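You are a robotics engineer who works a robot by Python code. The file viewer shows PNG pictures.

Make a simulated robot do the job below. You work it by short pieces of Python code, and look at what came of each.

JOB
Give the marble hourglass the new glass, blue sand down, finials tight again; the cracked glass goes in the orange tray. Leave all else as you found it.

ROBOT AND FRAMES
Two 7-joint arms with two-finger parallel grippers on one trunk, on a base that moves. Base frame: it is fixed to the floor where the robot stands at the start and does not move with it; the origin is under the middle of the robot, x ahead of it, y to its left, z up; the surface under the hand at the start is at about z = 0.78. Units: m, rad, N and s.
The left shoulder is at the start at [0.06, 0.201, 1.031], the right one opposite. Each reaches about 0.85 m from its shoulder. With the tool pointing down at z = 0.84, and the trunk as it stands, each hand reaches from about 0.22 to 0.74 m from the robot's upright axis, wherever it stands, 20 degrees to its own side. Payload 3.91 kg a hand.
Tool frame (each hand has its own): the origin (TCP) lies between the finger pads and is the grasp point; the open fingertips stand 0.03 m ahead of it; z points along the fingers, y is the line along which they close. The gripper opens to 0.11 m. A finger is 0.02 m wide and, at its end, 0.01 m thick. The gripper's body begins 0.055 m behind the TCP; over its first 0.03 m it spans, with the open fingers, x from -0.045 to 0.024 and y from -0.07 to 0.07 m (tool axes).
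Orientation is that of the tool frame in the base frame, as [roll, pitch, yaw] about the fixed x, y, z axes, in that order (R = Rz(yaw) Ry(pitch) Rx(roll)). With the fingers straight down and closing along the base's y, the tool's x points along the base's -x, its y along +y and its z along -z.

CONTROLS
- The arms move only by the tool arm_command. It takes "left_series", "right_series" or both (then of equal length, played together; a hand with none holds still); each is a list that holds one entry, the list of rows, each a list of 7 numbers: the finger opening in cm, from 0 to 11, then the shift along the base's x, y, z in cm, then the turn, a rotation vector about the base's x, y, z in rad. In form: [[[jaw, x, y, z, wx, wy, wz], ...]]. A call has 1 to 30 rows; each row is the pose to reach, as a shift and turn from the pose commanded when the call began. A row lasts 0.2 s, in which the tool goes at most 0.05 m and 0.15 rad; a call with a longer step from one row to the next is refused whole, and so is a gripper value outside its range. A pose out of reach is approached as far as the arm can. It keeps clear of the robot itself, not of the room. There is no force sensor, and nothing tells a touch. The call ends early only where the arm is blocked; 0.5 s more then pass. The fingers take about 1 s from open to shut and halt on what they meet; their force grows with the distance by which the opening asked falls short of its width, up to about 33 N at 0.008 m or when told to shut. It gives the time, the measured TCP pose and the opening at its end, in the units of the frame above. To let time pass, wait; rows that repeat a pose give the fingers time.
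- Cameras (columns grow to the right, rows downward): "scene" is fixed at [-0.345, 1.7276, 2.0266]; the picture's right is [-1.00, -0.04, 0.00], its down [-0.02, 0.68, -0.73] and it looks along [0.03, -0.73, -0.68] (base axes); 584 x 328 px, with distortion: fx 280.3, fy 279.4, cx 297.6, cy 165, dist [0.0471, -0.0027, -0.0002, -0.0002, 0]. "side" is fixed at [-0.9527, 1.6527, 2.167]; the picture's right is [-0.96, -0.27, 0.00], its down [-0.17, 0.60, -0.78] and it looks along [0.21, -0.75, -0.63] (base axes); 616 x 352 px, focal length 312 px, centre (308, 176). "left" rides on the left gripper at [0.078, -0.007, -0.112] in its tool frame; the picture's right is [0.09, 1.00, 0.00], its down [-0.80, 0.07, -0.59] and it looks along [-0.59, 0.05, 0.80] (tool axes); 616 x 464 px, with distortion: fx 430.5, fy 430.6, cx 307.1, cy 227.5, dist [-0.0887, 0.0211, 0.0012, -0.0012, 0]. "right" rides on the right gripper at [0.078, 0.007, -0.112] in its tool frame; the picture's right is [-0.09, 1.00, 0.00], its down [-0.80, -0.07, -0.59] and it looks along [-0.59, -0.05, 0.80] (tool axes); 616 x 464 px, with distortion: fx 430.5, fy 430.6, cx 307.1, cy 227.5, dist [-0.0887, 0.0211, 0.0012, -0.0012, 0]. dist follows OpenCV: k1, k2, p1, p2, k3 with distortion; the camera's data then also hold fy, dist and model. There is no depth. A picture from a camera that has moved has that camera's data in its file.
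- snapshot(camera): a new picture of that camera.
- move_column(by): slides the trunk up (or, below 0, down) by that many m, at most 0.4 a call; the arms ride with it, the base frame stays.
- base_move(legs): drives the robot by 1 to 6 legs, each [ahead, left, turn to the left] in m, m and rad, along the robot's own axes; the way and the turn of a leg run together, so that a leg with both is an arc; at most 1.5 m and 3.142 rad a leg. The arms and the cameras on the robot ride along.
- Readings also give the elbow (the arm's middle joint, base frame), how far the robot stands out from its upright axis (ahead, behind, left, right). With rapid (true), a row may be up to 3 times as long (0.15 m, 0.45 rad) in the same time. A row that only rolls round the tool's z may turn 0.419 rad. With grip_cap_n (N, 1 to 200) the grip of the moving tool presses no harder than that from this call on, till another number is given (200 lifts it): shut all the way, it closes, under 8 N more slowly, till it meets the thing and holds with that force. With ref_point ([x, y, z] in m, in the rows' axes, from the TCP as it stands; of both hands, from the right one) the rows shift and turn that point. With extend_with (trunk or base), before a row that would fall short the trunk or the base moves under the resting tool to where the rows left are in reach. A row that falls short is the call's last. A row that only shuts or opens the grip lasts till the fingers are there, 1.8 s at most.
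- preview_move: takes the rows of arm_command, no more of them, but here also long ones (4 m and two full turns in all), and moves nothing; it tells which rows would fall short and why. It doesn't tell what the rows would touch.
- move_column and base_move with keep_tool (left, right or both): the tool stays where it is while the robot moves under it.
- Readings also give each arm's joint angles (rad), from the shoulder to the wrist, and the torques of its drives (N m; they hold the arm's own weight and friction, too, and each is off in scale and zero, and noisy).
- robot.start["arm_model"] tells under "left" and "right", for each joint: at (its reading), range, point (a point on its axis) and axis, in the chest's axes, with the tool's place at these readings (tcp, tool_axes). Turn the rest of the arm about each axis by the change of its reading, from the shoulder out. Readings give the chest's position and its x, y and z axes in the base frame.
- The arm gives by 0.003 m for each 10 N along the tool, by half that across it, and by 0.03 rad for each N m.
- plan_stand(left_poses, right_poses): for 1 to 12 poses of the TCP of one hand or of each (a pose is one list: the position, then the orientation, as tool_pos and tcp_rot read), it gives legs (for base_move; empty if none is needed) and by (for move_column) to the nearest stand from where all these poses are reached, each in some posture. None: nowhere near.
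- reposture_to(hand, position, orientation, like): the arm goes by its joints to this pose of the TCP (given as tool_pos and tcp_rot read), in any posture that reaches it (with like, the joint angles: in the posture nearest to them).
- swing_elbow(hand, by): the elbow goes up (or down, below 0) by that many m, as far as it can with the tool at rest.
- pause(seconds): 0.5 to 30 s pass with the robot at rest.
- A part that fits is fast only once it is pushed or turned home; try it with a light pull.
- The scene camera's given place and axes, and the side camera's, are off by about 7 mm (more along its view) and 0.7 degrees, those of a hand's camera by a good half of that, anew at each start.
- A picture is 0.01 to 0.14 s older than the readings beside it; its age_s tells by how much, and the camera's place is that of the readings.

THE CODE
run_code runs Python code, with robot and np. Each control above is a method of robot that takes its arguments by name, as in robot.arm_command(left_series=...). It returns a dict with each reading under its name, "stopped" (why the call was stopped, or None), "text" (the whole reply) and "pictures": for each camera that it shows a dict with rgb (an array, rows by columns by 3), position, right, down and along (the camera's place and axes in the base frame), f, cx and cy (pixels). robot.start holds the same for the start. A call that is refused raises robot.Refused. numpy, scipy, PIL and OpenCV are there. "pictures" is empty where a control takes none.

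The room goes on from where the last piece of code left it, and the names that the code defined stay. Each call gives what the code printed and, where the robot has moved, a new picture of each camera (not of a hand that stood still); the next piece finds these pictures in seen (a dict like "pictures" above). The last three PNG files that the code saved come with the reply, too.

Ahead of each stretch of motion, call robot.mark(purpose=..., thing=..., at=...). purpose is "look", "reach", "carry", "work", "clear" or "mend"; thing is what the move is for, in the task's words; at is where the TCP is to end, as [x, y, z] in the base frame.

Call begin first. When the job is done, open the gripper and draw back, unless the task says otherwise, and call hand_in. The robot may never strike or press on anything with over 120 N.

Request:
begin()

```text
The code runs in /workdir/runs/start0.
clock: 0.0
left_tool_pos: [0.3766, 0.3253, 1.0435]
left_tcp_rot: [3.141, -0.001, 3.142]
left_opening: 0.1101
left_joint angles: [0.105, 0.031, 0.002, 1.841, -0.375, 1.244, 0.012]
left_joint torques: [-2.49, -7.87, 1.7, -5.73, -0.03, -0.04, -0.05]
left_elbow: [0.0718, 0.317, 1.3474]
right_tool_pos: [0.4989, -0.0154, 1.0473]
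right_tcp_rot: [-3.139, 0.0, -3.141]
right_opening: 0.1099
right_joint angles: [-0.562, 0.651, -0.079, 1.319, -0.265, 1.34, 0.578]
right_joint torques: [-4.93, -11.98, 1.2, -7.05, -0.2, 0.0, -0.2]
right_elbow: [0.2331, -0.1918, 1.3191]
trunk travel left (down, up): [-0.475, 0.115]
robot x, y, heading: [0.0014, -0.0014, -0.001]
stands out: [0.55, 0.287, 0.394, 0.289]
chest position: [0.0087, 0.0071, 1.0336]
chest axes: [[1.0, -0.0001, -0.0083], [0.0, 1.0, -0.0073], [0.0083, 0.0073, 0.9999]]
at 0 s; pictures: scene, right, left, side
```

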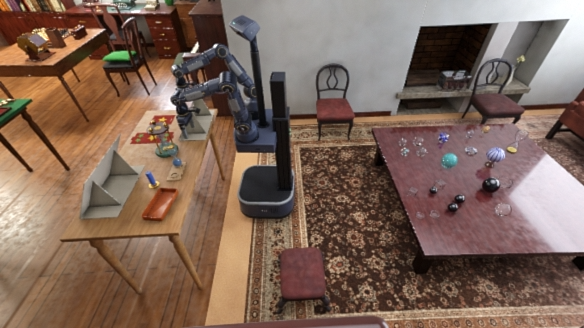

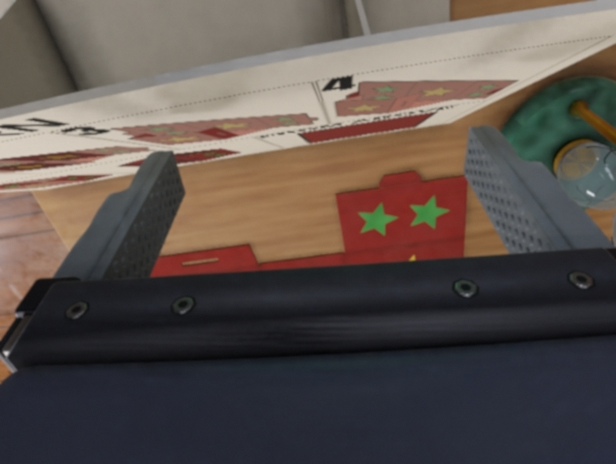

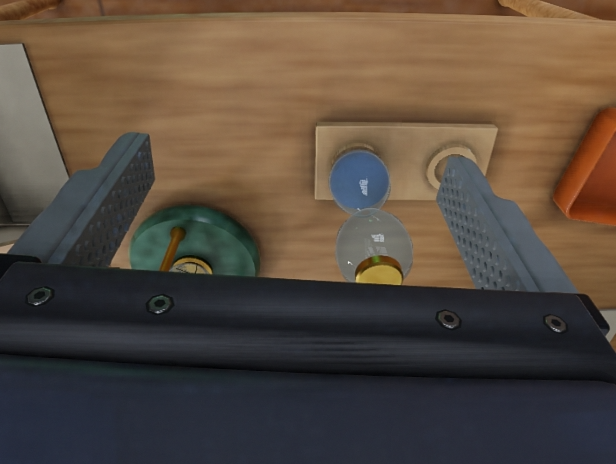

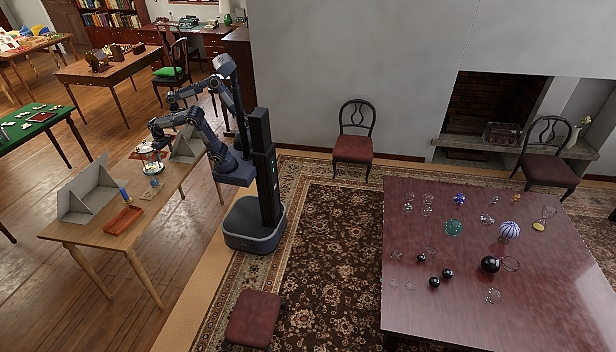

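```python
from PIL import Image
import cv2
print(robot.start.keys())
P=robot.start['pictures']
for k,v in P.items():
    print(k,{a:(b if a!='rgb' else b.shape) for a,b in v.items()})
def crop(p,box,s,name):
    im=Image.fromarray(p['rgb']).crop(box)
    im=im.resize((int(im.width*s),int(im.height*s)),Image.BICUBIC); im.save(name)
crop(P['scene'],(70,80,230,240),6,'a.png')
crop(P['side'],(50,100,210,250),6,'b.png')
crop(P['left'],(100,100,616,310),2.5,'c.png')
print(robot.start['arm_model'])
```

```text
dict_keys(['stopped', 'text', 'clock', 'left_tool_pos', 'left_tcp_rot', 'left_opening', 'left_joint angles', 'left_joint torques', 'left_elbow', 'right_tool_pos', 'right_tcp_rot', 'right_opening', 'right_joint angles', 'right_joint torques', 'right_elbow', 'trunk travel left (down, up)', 'robot x, y, heading', 'stands out', 'chest position', 'chest axes', 'pictures', 'arm_model'])
scene {'position': array([-0.345 ,  1.7276,  2.0266]), 'right': array([-0.9993, -0.0364,  0.    ]), 'down': array([-0.0247,  0.679 , -0.7338]), 'along': array([ 0.0267, -0.7333, -0.6794]), 'f': 280.3, 'cx': 297.6, 'cy': 165.0, 'fy': 279.4, 'dist': array([ 0.0471, -0.0027, -0.0002, -0.0002,  0.    ]), 'model': 'radial', 'age_s': 0.023, 'rgb': (328, 584, 3)}
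right {'position': array([ 0.42  , -0.0106,  1.159 ]), 'right': array([ 0.0881,  0.9962, -0.0015]), 'down': array([ 0.801 , -0.07  ,  0.5946]), 'along': array([ 0.5922, -0.0535, -0.804 ]), 'f': 430.5, 'cx': 307.1, 'cy': 227.5, 'fy': 430.6, 'dist': array([-0.0887,  0.0211,  0.0012, -0.0012,  0.    ]), 'model': 'radial', 'age_s': 0.043, 'rgb': (464, 616, 3)}
left {'position': array([0.2975, 0.3181, 1.1521]), 'right': array([-0.088 ,  0.9961, -0.0015]), 'down': array([0.8019, 0.0717, 0.5931]), 'along': array([ 0.5909,  0.051 , -0.8052]), 'f': 430.5, 'cx': 307.1, 'cy': 227.5, 'fy': 430.6, 'dist': array([-0.0887,  0.0211,  0.0012, -0.0012,  0.    ]), 'model': 'radial', 'age_s': 0.034, 'rgb': (464, 616, 3)}
side {'position': array([-0.9527,  1.6527,  2.167 ]), 'right': array([-0.9632, -0.269 ,  0.    ]), 'down': array([-0.1686,  0.6036, -0.7793]), 'along': array([ 0.2096, -0.7506, -0.6267]), 'f': 311.9, 'cx': 308.0, 'cy': 176.0, 'age_s': 0.023, 'rgb': (352, 616, 3)}
{'left': {'at': [0.10437, 0.03107, 0.00122, 1.84132, -0.37472, 1.24529, 0.01222], 'range': [[-2.25147, 2.25147], [-1.46608, 2.05949], [-2.56563, 2.56563], [0.03491, 2.6529], [-2.86234, 2.86234], [-2.00713, 2.00713], [-3.00197, 3.00197]], 'point': [[0.0527, 0.1398, -0.1525], [0.0515, 0.1939, -0.0009], [0.0538, 0.2283, 0.0945], [0.0593, 0.3084, 0.317], [0.1544, 0.3077, 0.2866], [0.3564, 0.3062, 0.2219], [0.3575, 0.3072, 0.1519]], 'axis': [[-0.0078, 0.336, 0.9418], [-0.1014, 0.9367, -0.3351], [-0.0232, -0.3389, -0.9405], [-0.1002, 0.9368, -0.3351], [-0.9524, 0.0072, 0.3049], [0.0122, 0.9998, 0.0144], [-0.0158, -0.0142, 0.9998]], 'slides': [False, False, False, False, False, False, False], 'tcp': [0.3597, 0.3091, 0.0169], 'tool_axes': [[-0.9999, 0.0001, -0.0158], [-0.0001, 0.9999, 0.0142], [0.0158, 0.0142, -0.9998]]},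 'right': {'at': [-0.56182, 0.65083, -0.07837, 1.31999, -0.26477, 1.34024, 0.5777], 'range': [[-2.25147, 2.25147], [-1.46608, 2.05949], [-2.56563, 2.56563], [0.03491, 2.6529], [-2.86234, 2.86234], [-2.00713, 2.00713], [-3.00197, 3.00197]], 'point': [[0.0527, -0.1526, -0.1546], [0.0515, -0.2089, -0.0038], [0.1028, -0.2065, 0.0836], [0.2224, -0.2007, 0.2877], [0.3042, -0.1474, 0.267], [0.4781, -0.0341, 0.2229], [0.4792, -0.0331, 0.1529]], 'axis': [[0.0078, 0.3498, -0.9368], [-0.5352, 0.7928, 0.2916], [0.5056, 0.0242, 0.8624], [-0.4807, 0.838, 0.2583], [0.8195, 0.5341, -0.2077], [-0.5455, 0.8381, 0.0025], [0.0166, 0.0137, -0.9998]], 'slides': [False, False, False, False, False, False, False], 'tcp': [0.4815, -0.0313, 0.0179], 'tool_axes': [[-0.9999, 0.0007, -0.0165], [0.0005, 0.9999, 0.0137], [0.0166, 0.0137, -0.9998]]}}
at 0 s; pictures: a.png, b.png, c.png
```

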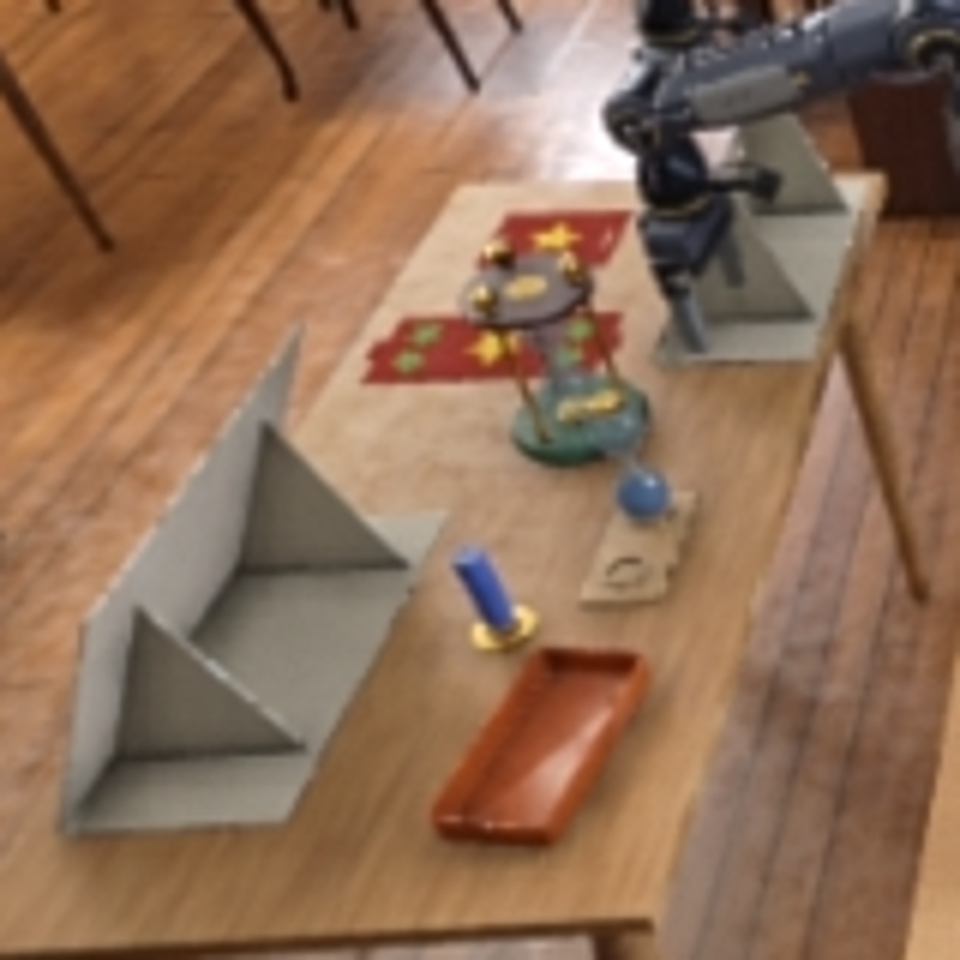

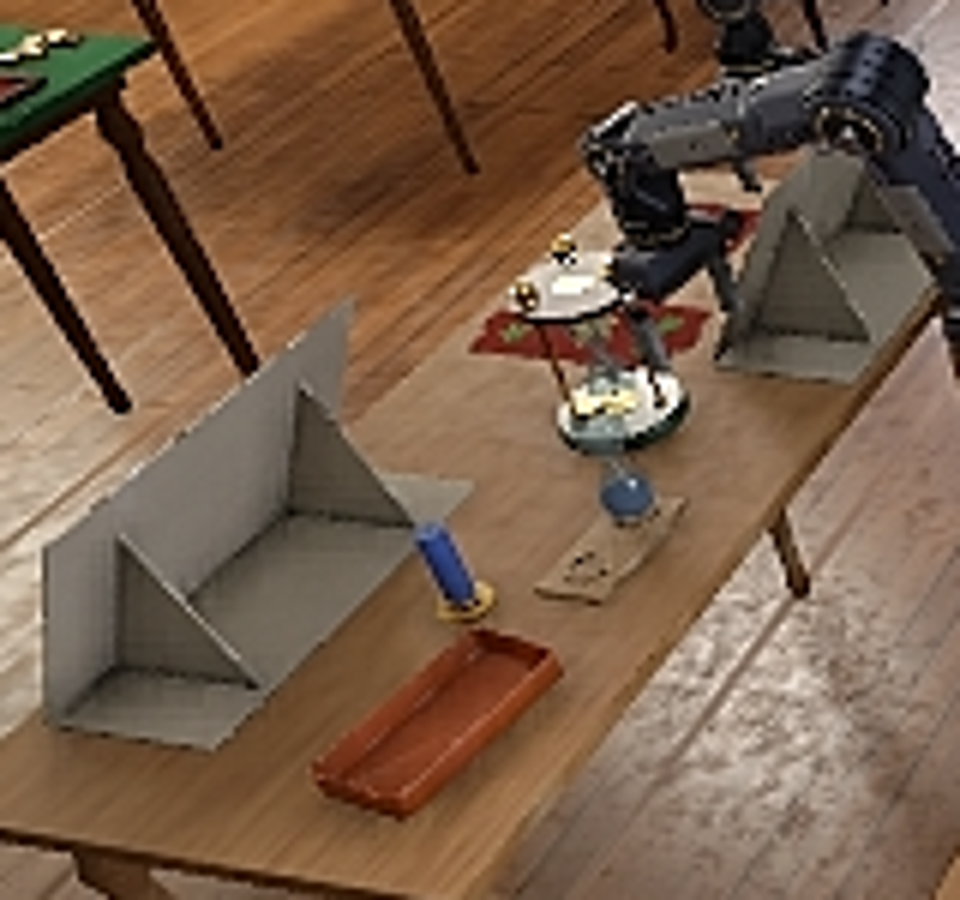

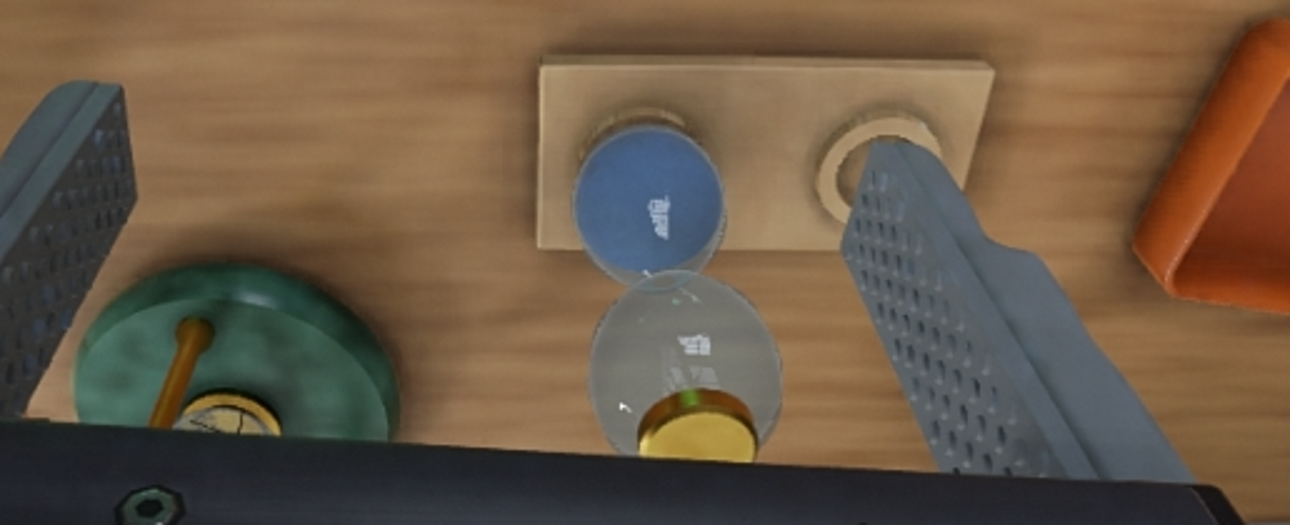

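```python
from scipy.spatial.transform import Rotation as Rot
np.set_printoptions(precision=4,suppress=True)
def Kd(p):
    K=np.array([[p['f'],0,p['cx']],[0,p.get('fy',p['f']),p['cy']],[0,0,1.]])
    d=np.array(p.get('dist',np.zeros(5)),float)
    return K,d
def Rc(p): return np.array([p['right'],p['down'],p['along']],float)
def ray(p,u,v):
    K,d=Kd(p)
    x=cv2.undistortPointsIter(np.array([[[u,v]]],float),K,d,None,None,(3,50,1e-9))[0,0]
    r=Rc(p).T@np.array([x[0],x[1],1]); return np.array(p['position'],float),r/np.linalg.norm(r)
def onz(p,u,v,z):
    o,r=ray(p,u,v); return o+r*(z-o[2])/r[2]
def proj(p,X):
    K,d=Kd(p); X=np.atleast_2d(np.array(X,float))
    c=(X-np.array(p['position']))@Rc(p).T
    return cv2.projectPoints(c,np.zeros(3),np.zeros(3),K,d)[0][:,0]
def tri(obs):
    A=np.zeros((3,3));b=np.zeros(3);rs=[]
    for p,u,v in obs:
        o,r=ray(p,u,v);M=np.eye(3)-np.outer(r,r);A+=M;b+=M@o;rs.append((o,M))
    X=np.linalg.solve(A,b)
    return X,[round(float(np.linalg.norm(M@(X-o))),4) for o,M in rs]
S0=robot.start['pictures']
sc,sd,L0,R0=S0['scene'],S0['side'],S0['left'],S0['right']
def A_(x,y): return (70+x/6-.5,80+y/6-.5)
def B_(x,y): return (50+x/6-.5,100+y/6-.5)
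def C_(x,y): return (100+x/2.5-.5,100+y/2.5-.5)
print('stand corners',[onz(L0,*C_(*q),0.79) for q in [(540,66),(994,68),(538,249)]])
print('stand sc',[onz(sc,*A_(*q),0.79) for q in [(582,600),(662,600),(697,494)]])
print('stand sd',[onz(sd,*B_(*q),0.79) for q in [(537,590),(598,600),(685,497)]])
print('blue',tri([(L0,*C_(648,200)),(sc,*A_(643,493)),(sd,*B_(627,493))]))
print('base',tri([(L0,*C_(225,430)),(sc,*A_(580,412)),(sd,*B_(622,405))]))
print('top', tri([(sc,*A_(526,286)),(sd,*B_(571,285))]))
for a,b in [((484,297),(525,295)),((496,250),(563,247))]:
    print(tri([(sc,*A_(*a)),(sd,*B_(*b))]))
print('basecenter',onz(L0,*C_(225,430),0.80),onz(sc,*A_(580,412),0.80),onz(sd,*B_(622,405),0.80))
print('tray',[onz(sc,*A_(*q),0.81) for q in [(545,650),(648,655),(548,835),(433,820)]])
print('candle',onz(sc,*A_(505,628),0.785),onz(sd,*B_(467,602),0.785),tri([(sc,*A_(468,555)),(sd,*B_(430,532))]))
print('table',[onz(sc,*A_(*q),0.78) for q in [(655,918),(885,175),(460,187),(0,950)]])
print('easel1',[onz(sc,*A_(*q),0.78) for q in [(445,515),(292,820),(62,830)]],tri([(sc,*A_(300,325)),(sd,*B_(353,298))]))
print('easel2',[onz(sc,*A_(*q),0.78) for q in [(660,360),(812,360)]])
crop(R0,(400,0,616,260),4,'c.png')
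crop(sc,(135,105,195,175),14,'a.png')
crop(sd,(125,130,185,200),14,'b.png')
```

```text
stand corners [array([0.4502, 0.3386, 0.79  ]), array([0.4344, 0.503 , 0.79  ]), array([0.5275, 0.3455, 0.79  ])]
stand sc [array([0.4965, 0.5524, 0.79  ]), array([0.4167, 0.5497, 0.79  ]), array([0.4344, 0.3891, 0.79  ])]
stand sd [array([0.502 , 0.5155, 0.79  ]), array([0.4283, 0.5113, 0.79  ]), array([0.4444, 0.3371, 0.79  ])]
blue (array([0.4918, 0.3812, 0.8022]), [0.0031, 0.0147, 0.0153])
base (array([0.6402, 0.2081, 0.7726]), [0.0098, 0.0175, 0.0143])
top (array([0.6541, 0.1901, 0.9334]), [0.013, 0.013])
(array([0.6751, 0.2366, 0.948 ]), [0.0108, 0.0108])
(array([0.7116, 0.1279, 0.938 ]), [0.0133, 0.0133])
basecenter [0.6277 0.2161 0.8   ] [0.6041 0.2671 0.8   ] [0.6143 0.2172 0.8   ]
tray [array([0.4925, 0.6394, 0.81  ]), array([0.3921, 0.6427, 0.81  ]), array([0.4033, 0.8554, 0.81  ]), array([0.5087, 0.8421, 0.81  ])]
candle [0.5606 0.5888 0.785 ] [0.567  0.5478 0.785 ] (array([0.6056, 0.5275, 0.8426]), [0.0122, 0.0122])
table [array([0.2969, 0.9172, 0.78  ]), array([ 0.398 , -0.2839,  0.78  ]), array([ 0.9579, -0.2248,  0.78  ]), array([0.8207, 0.9597, 0.78  ])]
easel1 [array([0.6957, 0.4216, 0.78  ]), array([0.653 , 0.8233, 0.78  ]), array([0.8449, 0.8387, 0.78  ])] (array([0.8095, 0.3355, 0.981 ]), [0.0129, 0.0129])
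easel2 [array([0.5625, 0.1425, 0.78  ]), array([0.3828, 0.135 , 0.78  ])]
at 0 s; pictures: c.png, a.png, b.png
```

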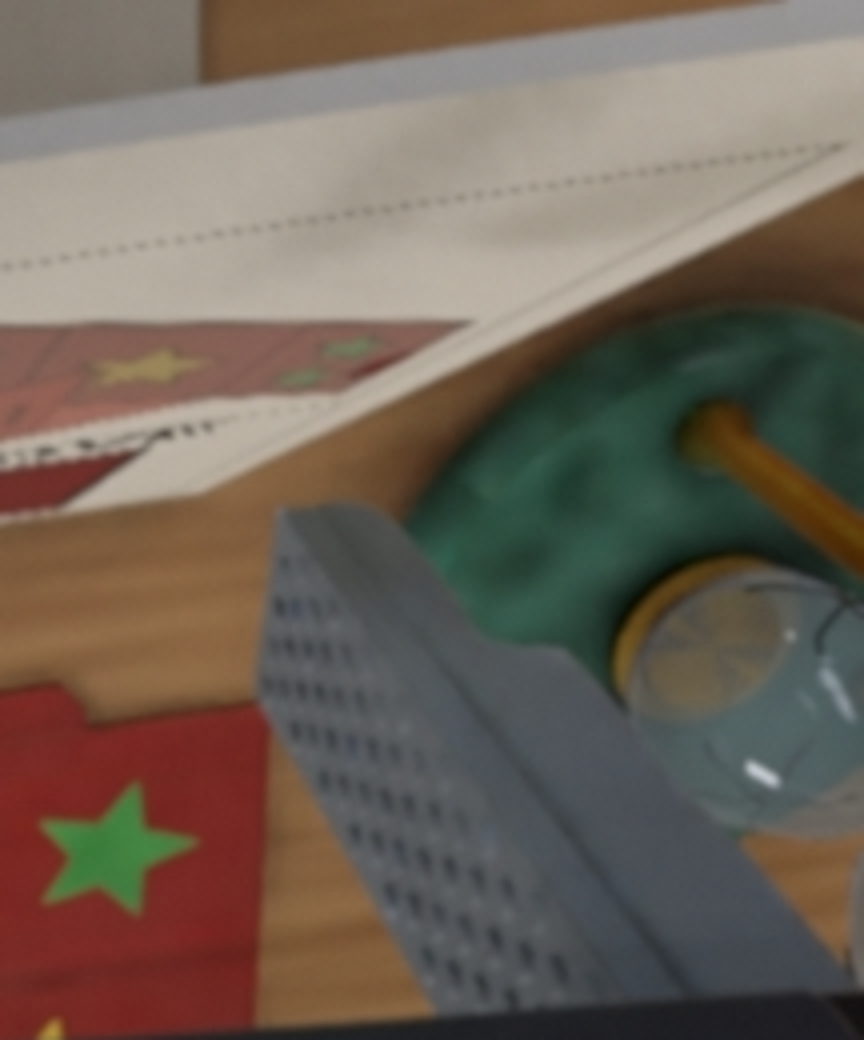

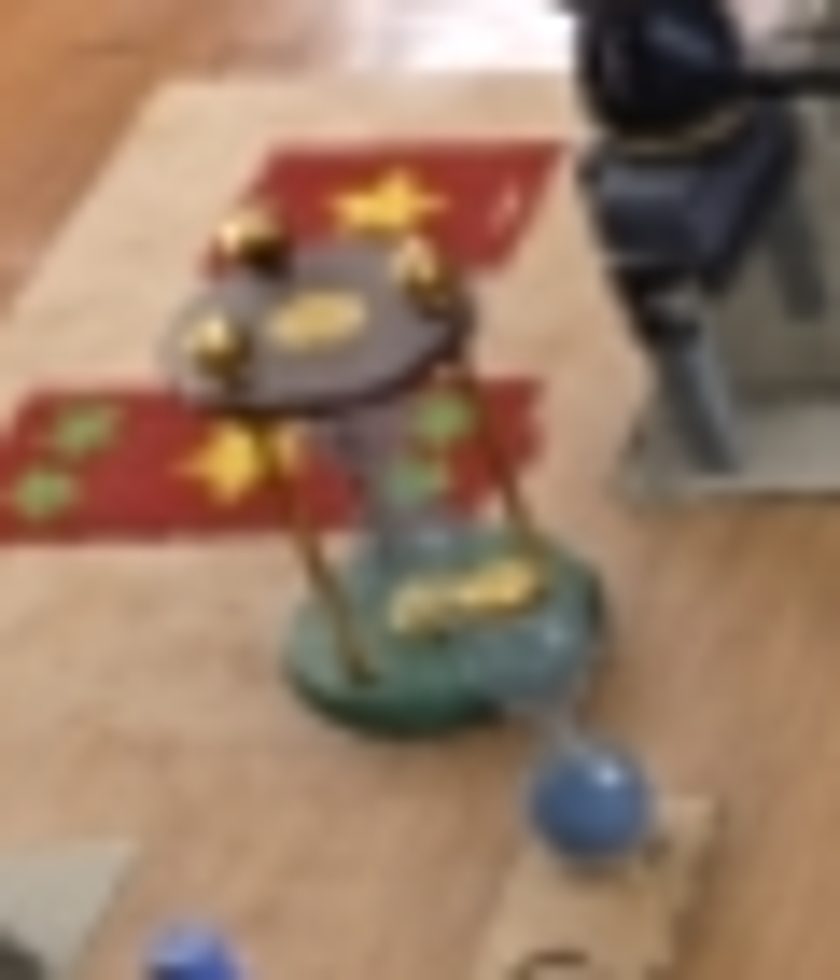

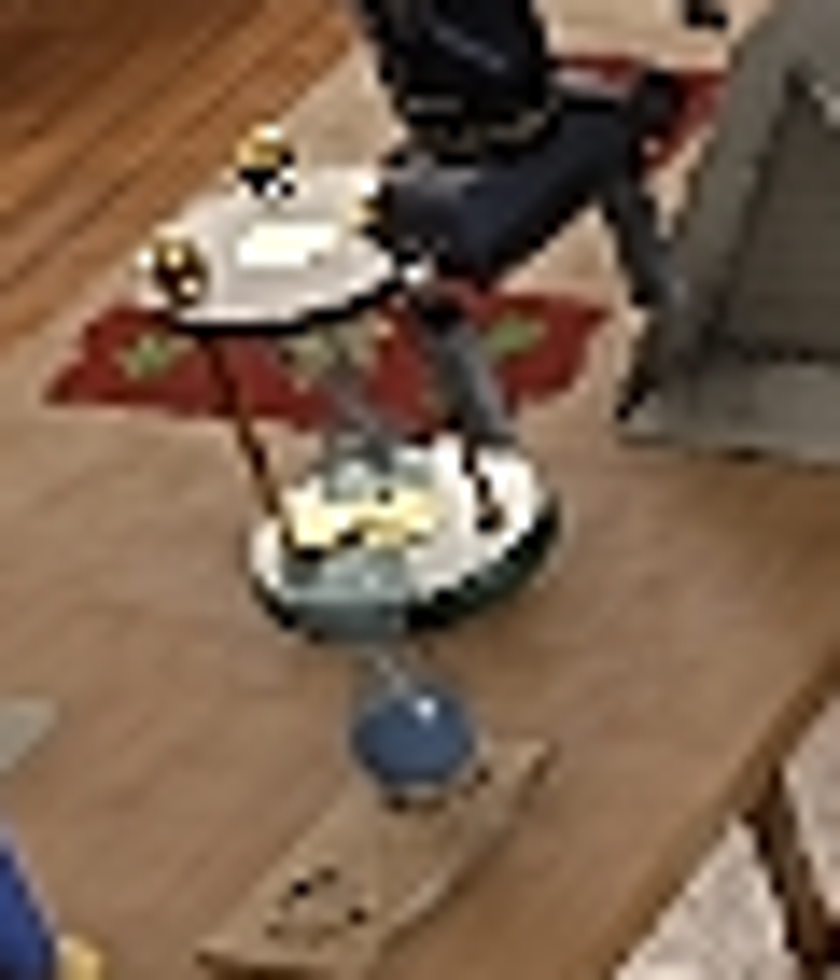

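```python
def D_(x,y): return (400+x/4-.5,y/4-.5)
pf,e=tri([(L0,*C_(196,335)),(R0,*D_(716,437))]);print('post foot',pf,e)
# base top rim in L0
pts=[(100,350),(140,318),(190,300),(240,300),(300,322),(350,360),(382,410)]
def circfit(X):
    X=np.array(X)[:,:2];A=np.c_[2*X,np.ones(len(X))];s=np.linalg.lstsq(A,(X**2).sum(1),rcond=None)[0]
    r=np.sqrt(s[2]+s[0]**2+s[1]**2);return s[:2],r,np.std(np.linalg.norm(X-s[:2],axis=1))
print(circfit([onz(L0,*C_(*q),pf[2]) for q in pts]))
print('easel2 corner',onz(R0,*D_(200,490),0.78), onz(L0,22,45,0.783),onz(L0,68,170,0.783))
print('table edge',onz(L0,150,18,0.78),onz(L0,450,15,0.78))
print('tray',onz(L0,*C_(1135,245),0.81),onz(L0,*C_(1250,25),0.81))
def pose(x,y,z,yaw=0): return [x,y,z,np.pi,0,np.pi+yaw]
for ps in ([pose(0.68,0.17,1.0),pose(0.68,0.17,1.05),pose(0.63,0.21,1.15),pose(0.45,0.72,0.85),pose(0.48,0.38,0.96)],):
    print(robot.plan_stand(left_poses=ps))
```

```text
post foot [0.5686 0.2114 0.8102] [0.001, 0.001]
(array([0.6118, 0.2241]), np.float64(0.06260085160786112), np.float64(0.0007908368155698514))
easel2 corner [0.5879 0.1084 0.78  ] [0.3989 0.0852 0.783 ] [0.5186 0.0985 0.783 ]
table edge [0.3719 0.1966 0.78  ] [0.3483 0.4378 0.78  ]
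tray [0.4913 0.5737 0.81  ] [0.4014 0.5776 0.81  ]
{'stopped': None, 'text': 'legs: [[0.15, 0.075, 0.0]]\nby: 0.1', 'legs': [[0.15, 0.075, 0.0]], 'by': 0.1, 'pictures': {}}
at 0 s; pictures: scene, side
```

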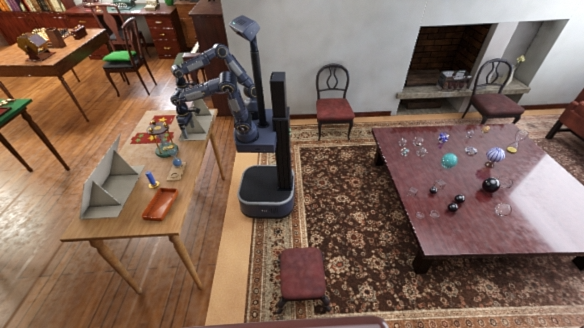

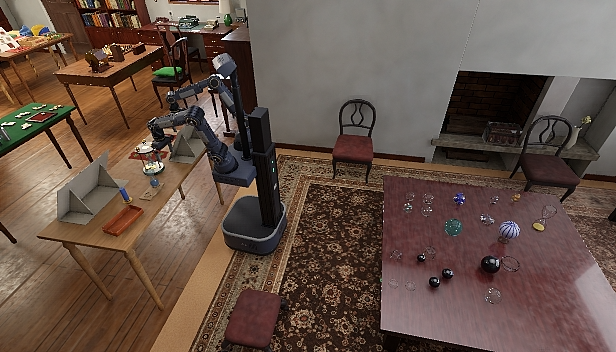

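```python
from scipy.optimize import least_squares
def adj(p,x):
    q=dict(p);R=Rot.from_rotvec(x[:3]).as_matrix()
    for k in('right','down','along'):q[k]=R@p[k]
    q['position']=p['position']+x[3:6];return q
def cal(p,W,U):
    f=lambda x:np.r_[(proj(adj(p,x),W)-np.array(U)).ravel()/0.7,x[:3]/0.012,x[3:]/0.008]
    s=least_squares(f,np.zeros(6));print(s.x,s.fun[:-6]*.7);return adj(p,s.x)
zs=0.795
st=[onz(L0,*C_(*q),zs) for q in [(540,66),(994,68),(538,249)]]
st4=st[1]+st[2]-st[0]
W=[st[0],st[1],st4,onz(L0,*C_(1135,245),0.81),onz(L0,*C_(1250,25),0.81),[0.612,0.224,0.797]]
sc2=cal(sc,W,[A_(697,494),A_(662,600),A_(582,600),A_(542,650),A_(648,655),A_(581,420)])
sd2=cal(sd,W,[B_(685,497),B_(598,600),B_(537,590),B_(478,632),B_(560,655),B_(622,410)])
def onaxis(p,u,v,xy):
    o,r=ray(p,u,v);t=np.dot(np.array(xy)-o[:2],r[:2])/np.dot(r[:2],r[:2]);return o+t*r
print('top centre',onaxis(sc2,*A_(526,286),(0.612,0.224)),onaxis(sd2,*B_(571,285),(0.612,0.224)))
print('finial near',onaxis(sc2,*A_(570,265),(0.5686,0.2114)))
for z in(0.98,1.0):
  print([onz(sc2,*A_(*q),z) for q in[(484,297),(496,250),(570,265)]])
print('easel1 top',tri([(sc2,*A_(300,325)),(sd2,*B_(353,298))]),tri([(sc2,*A_(85,625)),(sd2,*B_(45,548))]))
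print('easel1',[onz(sc2,*A_(*q),0.785) for q in [(445,515),(292,820),(62,830)]])
print('tray',[onz(sc2,*A_(*q),0.81) for q in [(545,650),(648,655),(548,835),(433,820)]])
print('candle',onz(sc2,*A_(505,628),0.785),tri([(sc2,*A_(468,555)),(sd2,*B_(430,532))]))
print('table',[onz(sc2,*A_(*q),0.785) for q in [(655,918),(885,175),(460,187),(0,950)]])
print('easel2',[onz(sc2,*A_(*q),0.785) for q in [(660,360),(812,360)]], onaxis(sd2,*B_(835,150),(0.58,0.0)))
crop(sc,(160,0,320,230),5,'a.png');crop(sd,(150,40,310,270),5,'b.png')
```

```text
[-0.02    0.0047  0.0019 -0.0003 -0.0126  0.0012] [-1.0422  0.6443 -1.68    0.2571 -1.2197  0.6738  3.2063 -1.5019  0.5352
 -1.4267  0.0015  1.2054]
[-0.007   0.0032  0.0042  0.003  -0.011  -0.0016] [-1.4641  1.2273 -0.6629  0.0264 -1.2748  0.1419  2.8671 -1.1992  1.0069
 -1.8155 -0.756   1.6921]
top centre [0.6107 0.2232 0.9909] [0.6085 0.2201 0.9885]
finial near [0.5637 0.2085 1.0097]
[array([0.656 , 0.2306, 0.98  ]), array([0.6817, 0.1395, 0.98  ]), array([0.5903, 0.1644, 0.98  ])]
[array([0.6369, 0.2589, 1.    ]), array([0.6621, 0.1696, 1.    ]), array([0.5724, 0.194 , 1.    ])]
easel1 top (array([0.7681, 0.3544, 1.0263]), [0.0002, 0.0002]) (array([0.7195, 0.7772, 1.0314]), [0.0004, 0.0004])
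easel1 [array([0.707 , 0.3671, 0.785 ]), array([0.6565, 0.7805, 0.785 ]), array([0.8487, 0.7972, 0.785 ])]
tray [array([0.502 , 0.5864, 0.81  ]), array([0.4003, 0.5892, 0.81  ]), array([0.4084, 0.8086, 0.81  ]), array([0.515 , 0.7955, 0.81  ])]
candle [0.5714 0.5344 0.785 ] (array([0.5729, 0.5347, 0.8865]), [0.0005, 0.0005])
table [array([0.2973, 0.8745, 0.785 ]), array([ 0.4161, -0.3754,  0.785 ]), array([ 0.987 , -0.3072,  0.785 ]), array([0.822 , 0.9204, 0.785 ])]
easel2 [array([0.5772, 0.0755, 0.785 ]), array([0.3945, 0.0662, 0.785 ])] [ 0.4614 -0.0963  1.0163]
at 0 s; pictures: a.png, b.png
```

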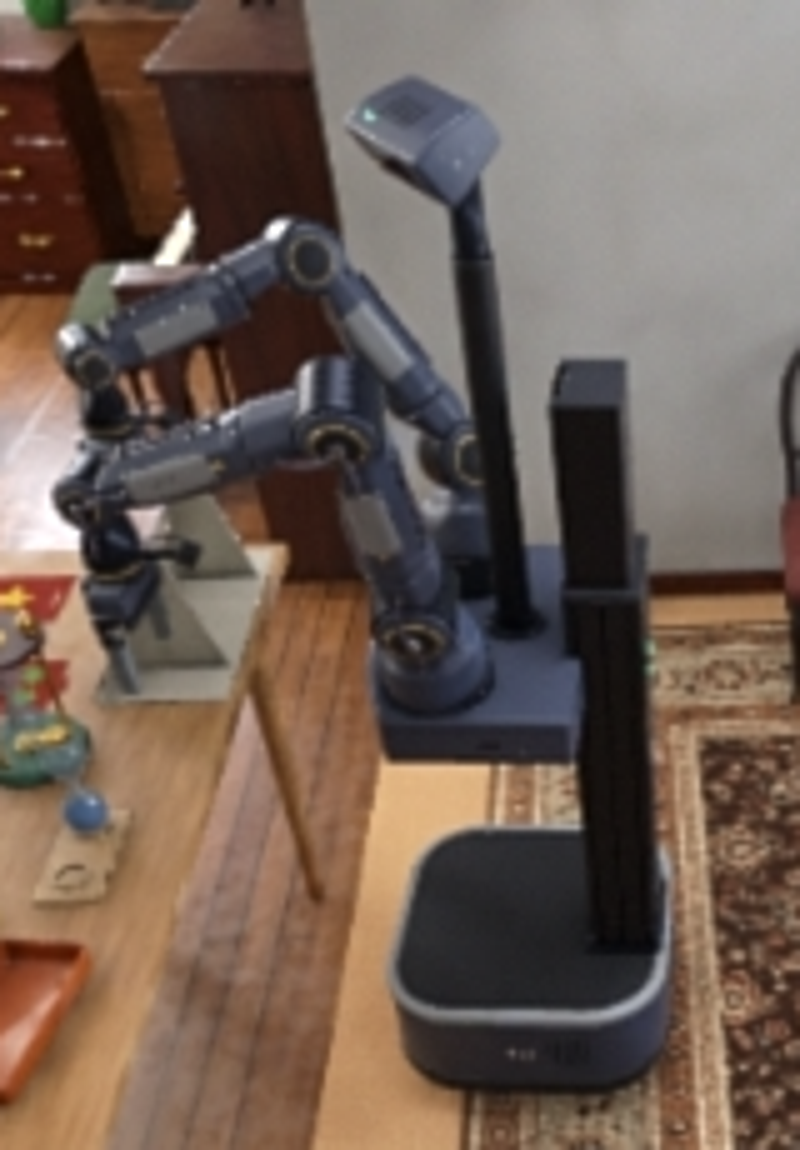

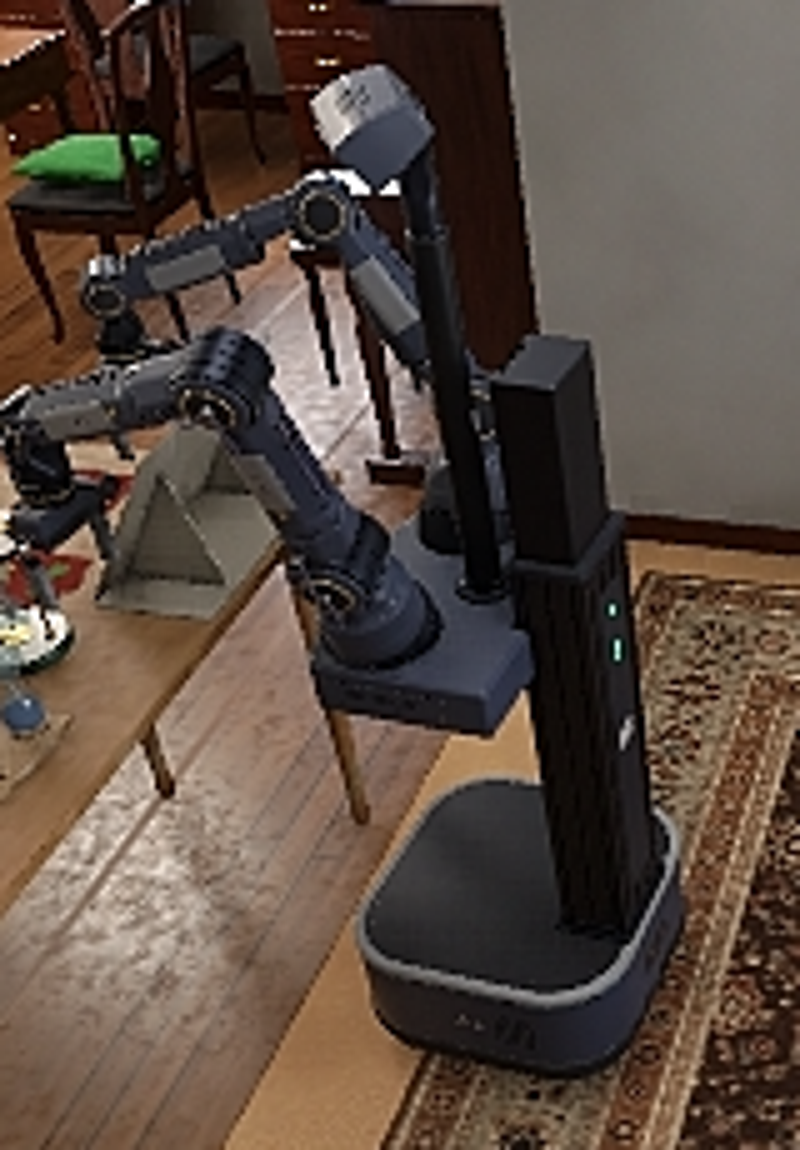

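```python
print('leg foot',onz(sc2,160+318/5,895/5,0))
robot.mark(purpose='reach',thing='finials of the marble hourglass',at=[0.527,0.40,1.143])
r=robot.move_column(by=0.10);print(r['text'])
r=robot.base_move(legs=[[0.15,0.075,0.0]],keep_tool='right');print(r['text'])
```

```text
leg foot [ 0.4801 -0.3127  0.    ]
clock: 1.8
left_tool_pos: [0.3772, 0.3251, 1.142]
left_tcp_rot: [-3.141, -0.002, 3.142]
left_opening: 0.1101
left_joint angles: [0.122, 0.03, 0.019, 1.847, -0.375, 1.244, 0.014]
left_joint torques: [-2.86, -8.69, 1.87, -5.85, 0.02, 0.05, -0.06]
left_elbow: [0.0709, 0.3167, 1.4484]
right_tool_pos: [0.4986, -0.0164, 1.1453]
right_tcp_rot: [-3.139, -0.002, 3.141]
right_opening: 0.1099
right_joint angles: [-0.56, 0.648, -0.077, 1.326, -0.267, 1.34, 0.579]
right_joint torques: [-5.56, -12.5, 1.38, -7.57, -0.15, 0.08, -0.2]
right_elbow: [0.2362, -0.1916, 1.4221]
trunk travel left (down, up): [-0.575, 0.015]
robot x, y, heading: [0.0014, -0.0014, -0.001]
stands out: [0.55, 0.287, 0.395, 0.289]
chest position: [0.0103, 0.0086, 1.1338]
chest axes: [[1.0, 0.0, -0.0083], [0.0, 1.0, -0.0073], [0.0083, 0.0073, 0.9999]]
clock: 6.0
left_tool_pos: [0.5265, 0.3992, 1.1428]
left_tcp_rot: [3.141, -0.002, 3.142]
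left_opening: 0.1101
left_joint angles: [0.136, 0.005, 0.007, 1.855, -0.365, 1.243, -0.019]
left_joint torques: [-2.1, -7.46, 1.52, -5.79, -0.06, -0.02, -0.04]
left_elbow: [0.212, 0.3923, 1.4467]
right_tool_pos: [0.4978, -0.0169, 1.1451]
right_tcp_rot: [-3.139, 0.0, 3.141]
right_opening: 0.1099
right_joint angles: [-0.642, 0.168, -0.063, 1.944, -0.307, 1.232, 0.709]
right_joint torques: [-2.3, -5.6, 1.73, -7.02, -0.14, 0.07, -0.23]
right_elbow: [0.254, -0.2081, 1.4543]
trunk travel left (down, up): [-0.575, 0.015]
robot x, y, heading: [0.1501, 0.0757, -0.002]
stands out: [0.422, 0.286, 0.394, 0.356]
chest position: [0.1656, 0.0759, 1.1327]
chest axes: [[0.9999, -0.0006, -0.0144], [0.0006, 1.0, -0.0004], [0.0144, 0.0004, 0.9999]]
at 6 s; pictures: scene, right, left, side
```

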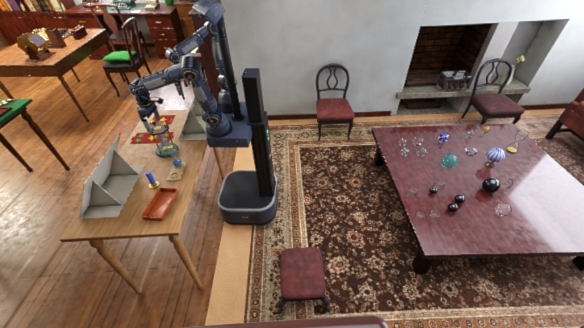

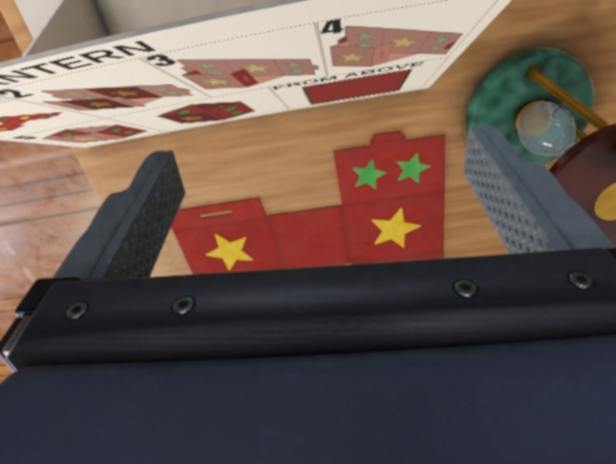

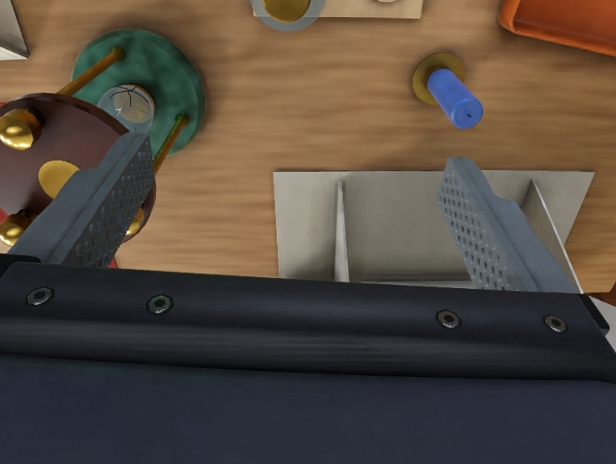

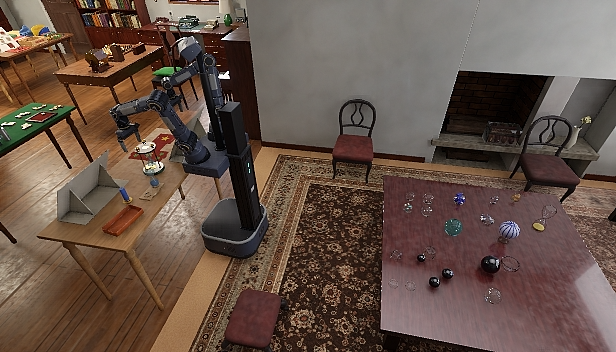

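```python
L1,R1=seen['left'],seen['right']
crop(L1,(0,0,230,270),4,'a.png');crop(R1,(436,20,616,270),4,'b.png');crop(L1,(230,0,616,190),3,'c.png')
```

```text
at 6 s; pictures: a.png, b.png, c.png
```

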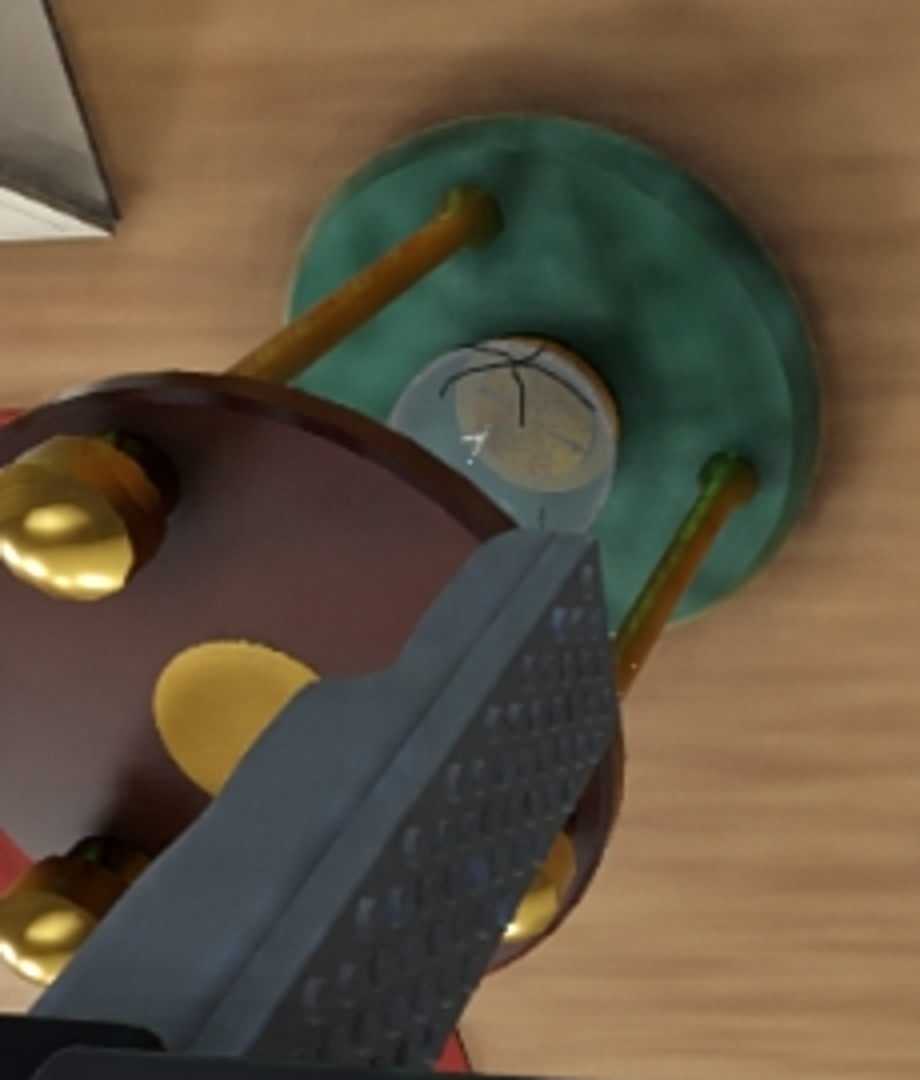

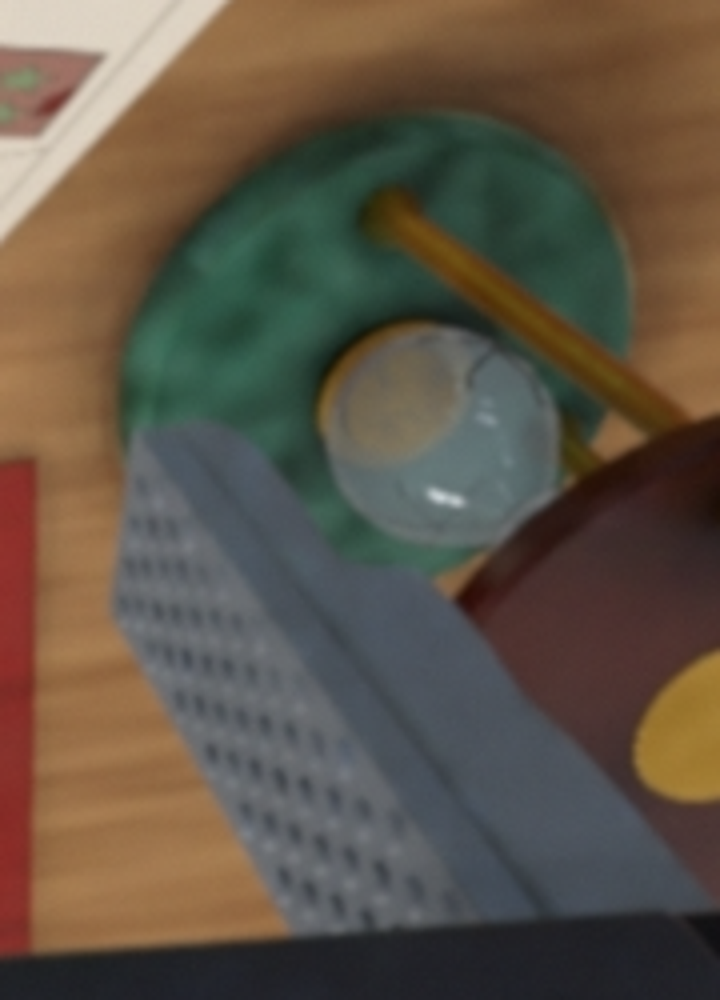

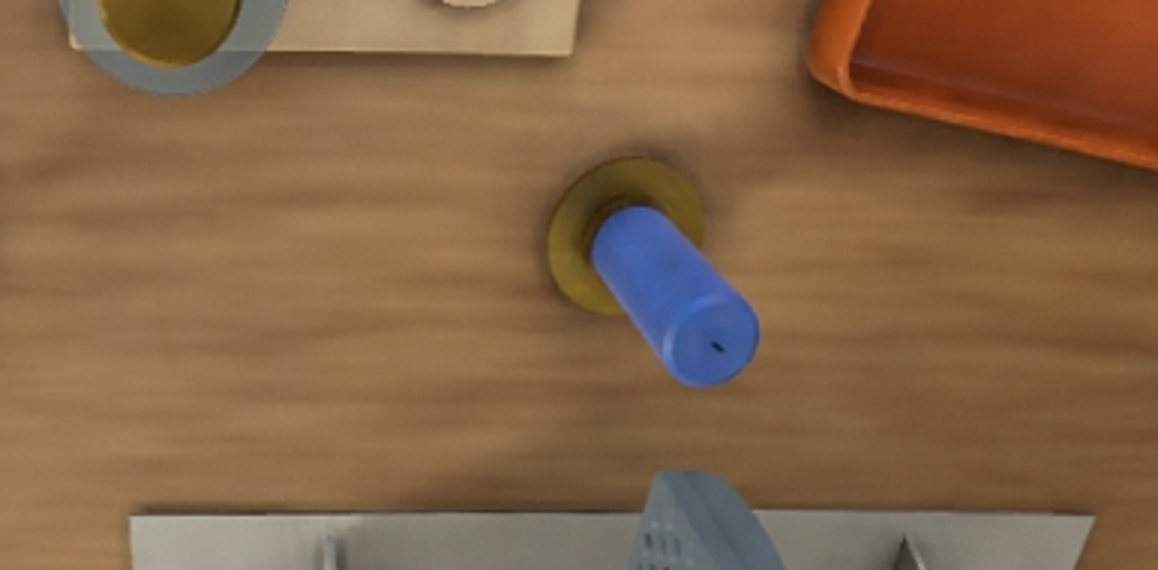

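```python
def a1(x,y):return(x/4-.5,y/4-.5)
def b1(x,y):return(436+x/4-.5,20+y/4-.5)
def c1(x,y):return(230+x/3-.5,y/3-.5)
print('foot1',tri([(L0,*C_(196,335)),(R0,*D_(716,437)),(L1,*a1(471,215)),(R1,*b1(390,215))]))
print('foot1 L',tri([(L0,*C_(196,335)),(L1,*a1(471,215))]))
print('stand corner',tri([(L0,*C_(538,249)),(L1,*c1(72,50))]))
print('tray corner',tri([(L0,*C_(1172,290)),(L1,*c1(851,92))]))
print('easel corner',tri([(R1,*b1(0,245)),(R0,*D_(200,490))]))
for z in(0.805,0.81):
    print(z,onz(L1,*a1(471,215),z),onz(L1,*a1(728,480),z))
for z in (0.98,0.99,1.0):
    print(z,'inlay L',circfit([onz(L1,*a1(*q),z) for q in[(315,680),(270,650),(220,640),(175,657),(155,700),(170,750),(212,792)]]))
    print(z,'inlay R',circfit([onz(R1,*b1(*q),z) for q in[(718,651),(675,672),(645,710),(635,750),(650,785),(690,801),(718,798)]]))
    print(z,'plate L',circfit([onz(L1,*a1(*q),z) for q in[(0,455),(60,412),(150,390),(250,402),(350,440),(430,485),(495,535),(612,740),(608,830),(570,905),(500,965)]]))
```

```text
foot1 (array([0.5693, 0.2119, 0.8114]), [0.0024, 0.0006, 0.0029, 0.002])
foot1 L (array([0.575 , 0.2076, 0.8011]), [0.0008, 0.0008])
stand corner (array([0.533 , 0.3454, 0.782 ]), [0.0008, 0.0008])
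tray corner (array([0.5169, 0.607 , 0.7993]), [0.0001, 0.0001])
easel corner (array([0.5731, 0.1052, 0.809 ]), [0.0062, 0.0062])
0.805 [0.5741 0.2084 0.805 ] [0.642  0.2695 0.805 ]
0.81 [0.5727 0.2104 0.81  ] [0.6399 0.2709 0.81  ]
0.98 inlay L (array([0.6227, 0.2231]), np.float64(0.018792048271169978), np.float64(0.0001882715427789095))
0.98 inlay R (array([0.6189, 0.2217]), np.float64(0.01945612948819749), np.float64(0.0004166614886995908))
0.98 plate L (array([0.6211, 0.2274]), np.float64(0.06378039794253171), np.float64(0.0004925649562214638))
0.99 inlay L (array([0.6163, 0.2293]), np.float64(0.01810545534930945), np.float64(0.000181392787105586))
0.99 inlay R (array([0.6118, 0.2134]), np.float64(0.018756771850240193), np.float64(0.0004016844402201037))
0.99 plate L (array([0.6148, 0.2334]), np.float64(0.061450094765966454), np.float64(0.0004745684287745718))
1.0 inlay L (array([0.61  , 0.2355]), np.float64(0.0174188624274576), np.float64(0.00017451403143226637))
1.0 inlay R (array([0.6046, 0.205 ]), np.float64(0.01805741421227251), np.float64(0.00038670739174063767))
1.0 plate L (array([0.6085, 0.2394]), np.float64(0.05911979158940404), np.float64(0.0004565719013276941))
at 6 s; pictures: none, as the robot has not moved
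```

```python
def rpy2R(a): return Rot.from_euler('xyz',a)
def Rdown(yaw): return Rot.from_euler('z',yaw)*Rot.from_euler('xyz',[np.pi,0,np.pi])
last=r
cmd={h:dict(p=np.array(r[h+'_tool_pos']),R=rpy2R(r[h+'_tcp_rot']),j=11.0) for h in('left','right')}
cmd['left']['R']=Rdown(0);cmd['right']['R']=Rdown(0)
def show(r,h):
    print(h,'t',r['clock'],'pos',np.array(r[h+'_tool_pos']),'rot',np.array(r[h+'_tcp_rot']),'open',r[h+'_opening'],'stopped',r['stopped'])
    print('   q',np.array(r[h+'_joint angles']),'tau',np.array(r[h+'_joint torques']))
def plan(h,wps,vmax=0.04,wmax=0.14):
    # wps: list of dict(p=,R= or dyaw=,j=,n=)
    c=cmd[h];p,R,j=c['p'].copy(),c['R'],c['j'];out=[]
    for w in wps:
        p2=np.array(w.get('p',p),float);j2=w.get('j',j)
        if 'dyaw' in w: rv=np.array([0,0,w['dyaw']])
        elif 'R' in w: rv=(w['R']*R.inv()).as_rotvec()
        else: rv=np.zeros(3)
        n=max(1,int(np.ceil(np.linalg.norm(p2-p)/w.get('v',vmax)-1e-9)),int(np.ceil(np.linalg.norm(rv)/w.get('w',wmax)-1e-9)),w.get('n',1))
        for i in range(1,n+1):
            s=i/n;out.append((j+(j2-j)*s,p+(p2-p)*s,Rot.from_rotvec(rv*s)*R))
        p,R,j=p2,Rot.from_rotvec(rv)*R,j2
    return out
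def torows(h,tr):
    c=cmd[h];rows=[];prev=np.zeros(3)
    for j,p,R in tr:
        rv=(R*c['R'].inv()).as_rotvec();a=np.linalg.norm(rv)
        if a>1e-6:
            cand=[rv,rv-2*np.pi*rv/a,rv+2*np.pi*rv/a];rv=min(cand,key=lambda x:np.linalg.norm(x-prev))
        prev=rv
        rows.append([float(j),*map(float,(p-c['p'])*100),*map(float,rv)])
    return rows
def run(trs,quiet=False,**kw):
    global last
    n=max(len(t) for t in trs.values())
    trs={h:t+[t[-1]]*(n-len(t)) for h,t in trs.items()}
    for i in range(0,n,30):
        a={h+'_series':[torows(h,t[i:i+30])] for h,t in trs.items()}
        r=robot.arm_command(**a,**kw);last=r
        for h,t in trs.items():
            j,p,R=t[i:i+30][-1];cmd[h].update(p=p.copy(),R=R,j=j)
            if not quiet or r['stopped']: show(r,h)
        if r['stopped']: print(r['text']);raise RuntimeError('stopped')
    return r
def go(h,wps,quiet=False,vmax=0.04,wmax=0.14,**kw): return run({h:plan(h,wps,vmax,wmax)},quiet,**kw)
def prev(h,wps,**k):
    t=plan(h,wps,**k);print(len(t),robot.preview_move(**{h+'_series':[torows(h,t)]})['text'])
def snap(c): return robot.snapshot(camera=c)['pictures'][c]
robot.mark(purpose='reach',thing='first finial',at=[0.574,0.208,1.015])
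r=go('left',[dict(p=[0.595,0.255,1.105],dyaw=-1.4)])
L2=snap('left');crop(L2,(100,0,520,300),3,'a.png')
```

```text
left t 8.6 pos [0.5959 0.2537 1.1032] rot [ 3.137 -0.006  1.742] open 0.1101 stopped None
   q [-0.01   0.328  0.265  1.78  -0.469  1.168 -0.923] tau [ -3.41 -11.63   1.92  -5.01   0.01  -0.17   0.02]
at 9 s; pictures: scene, left, side, a.png
```

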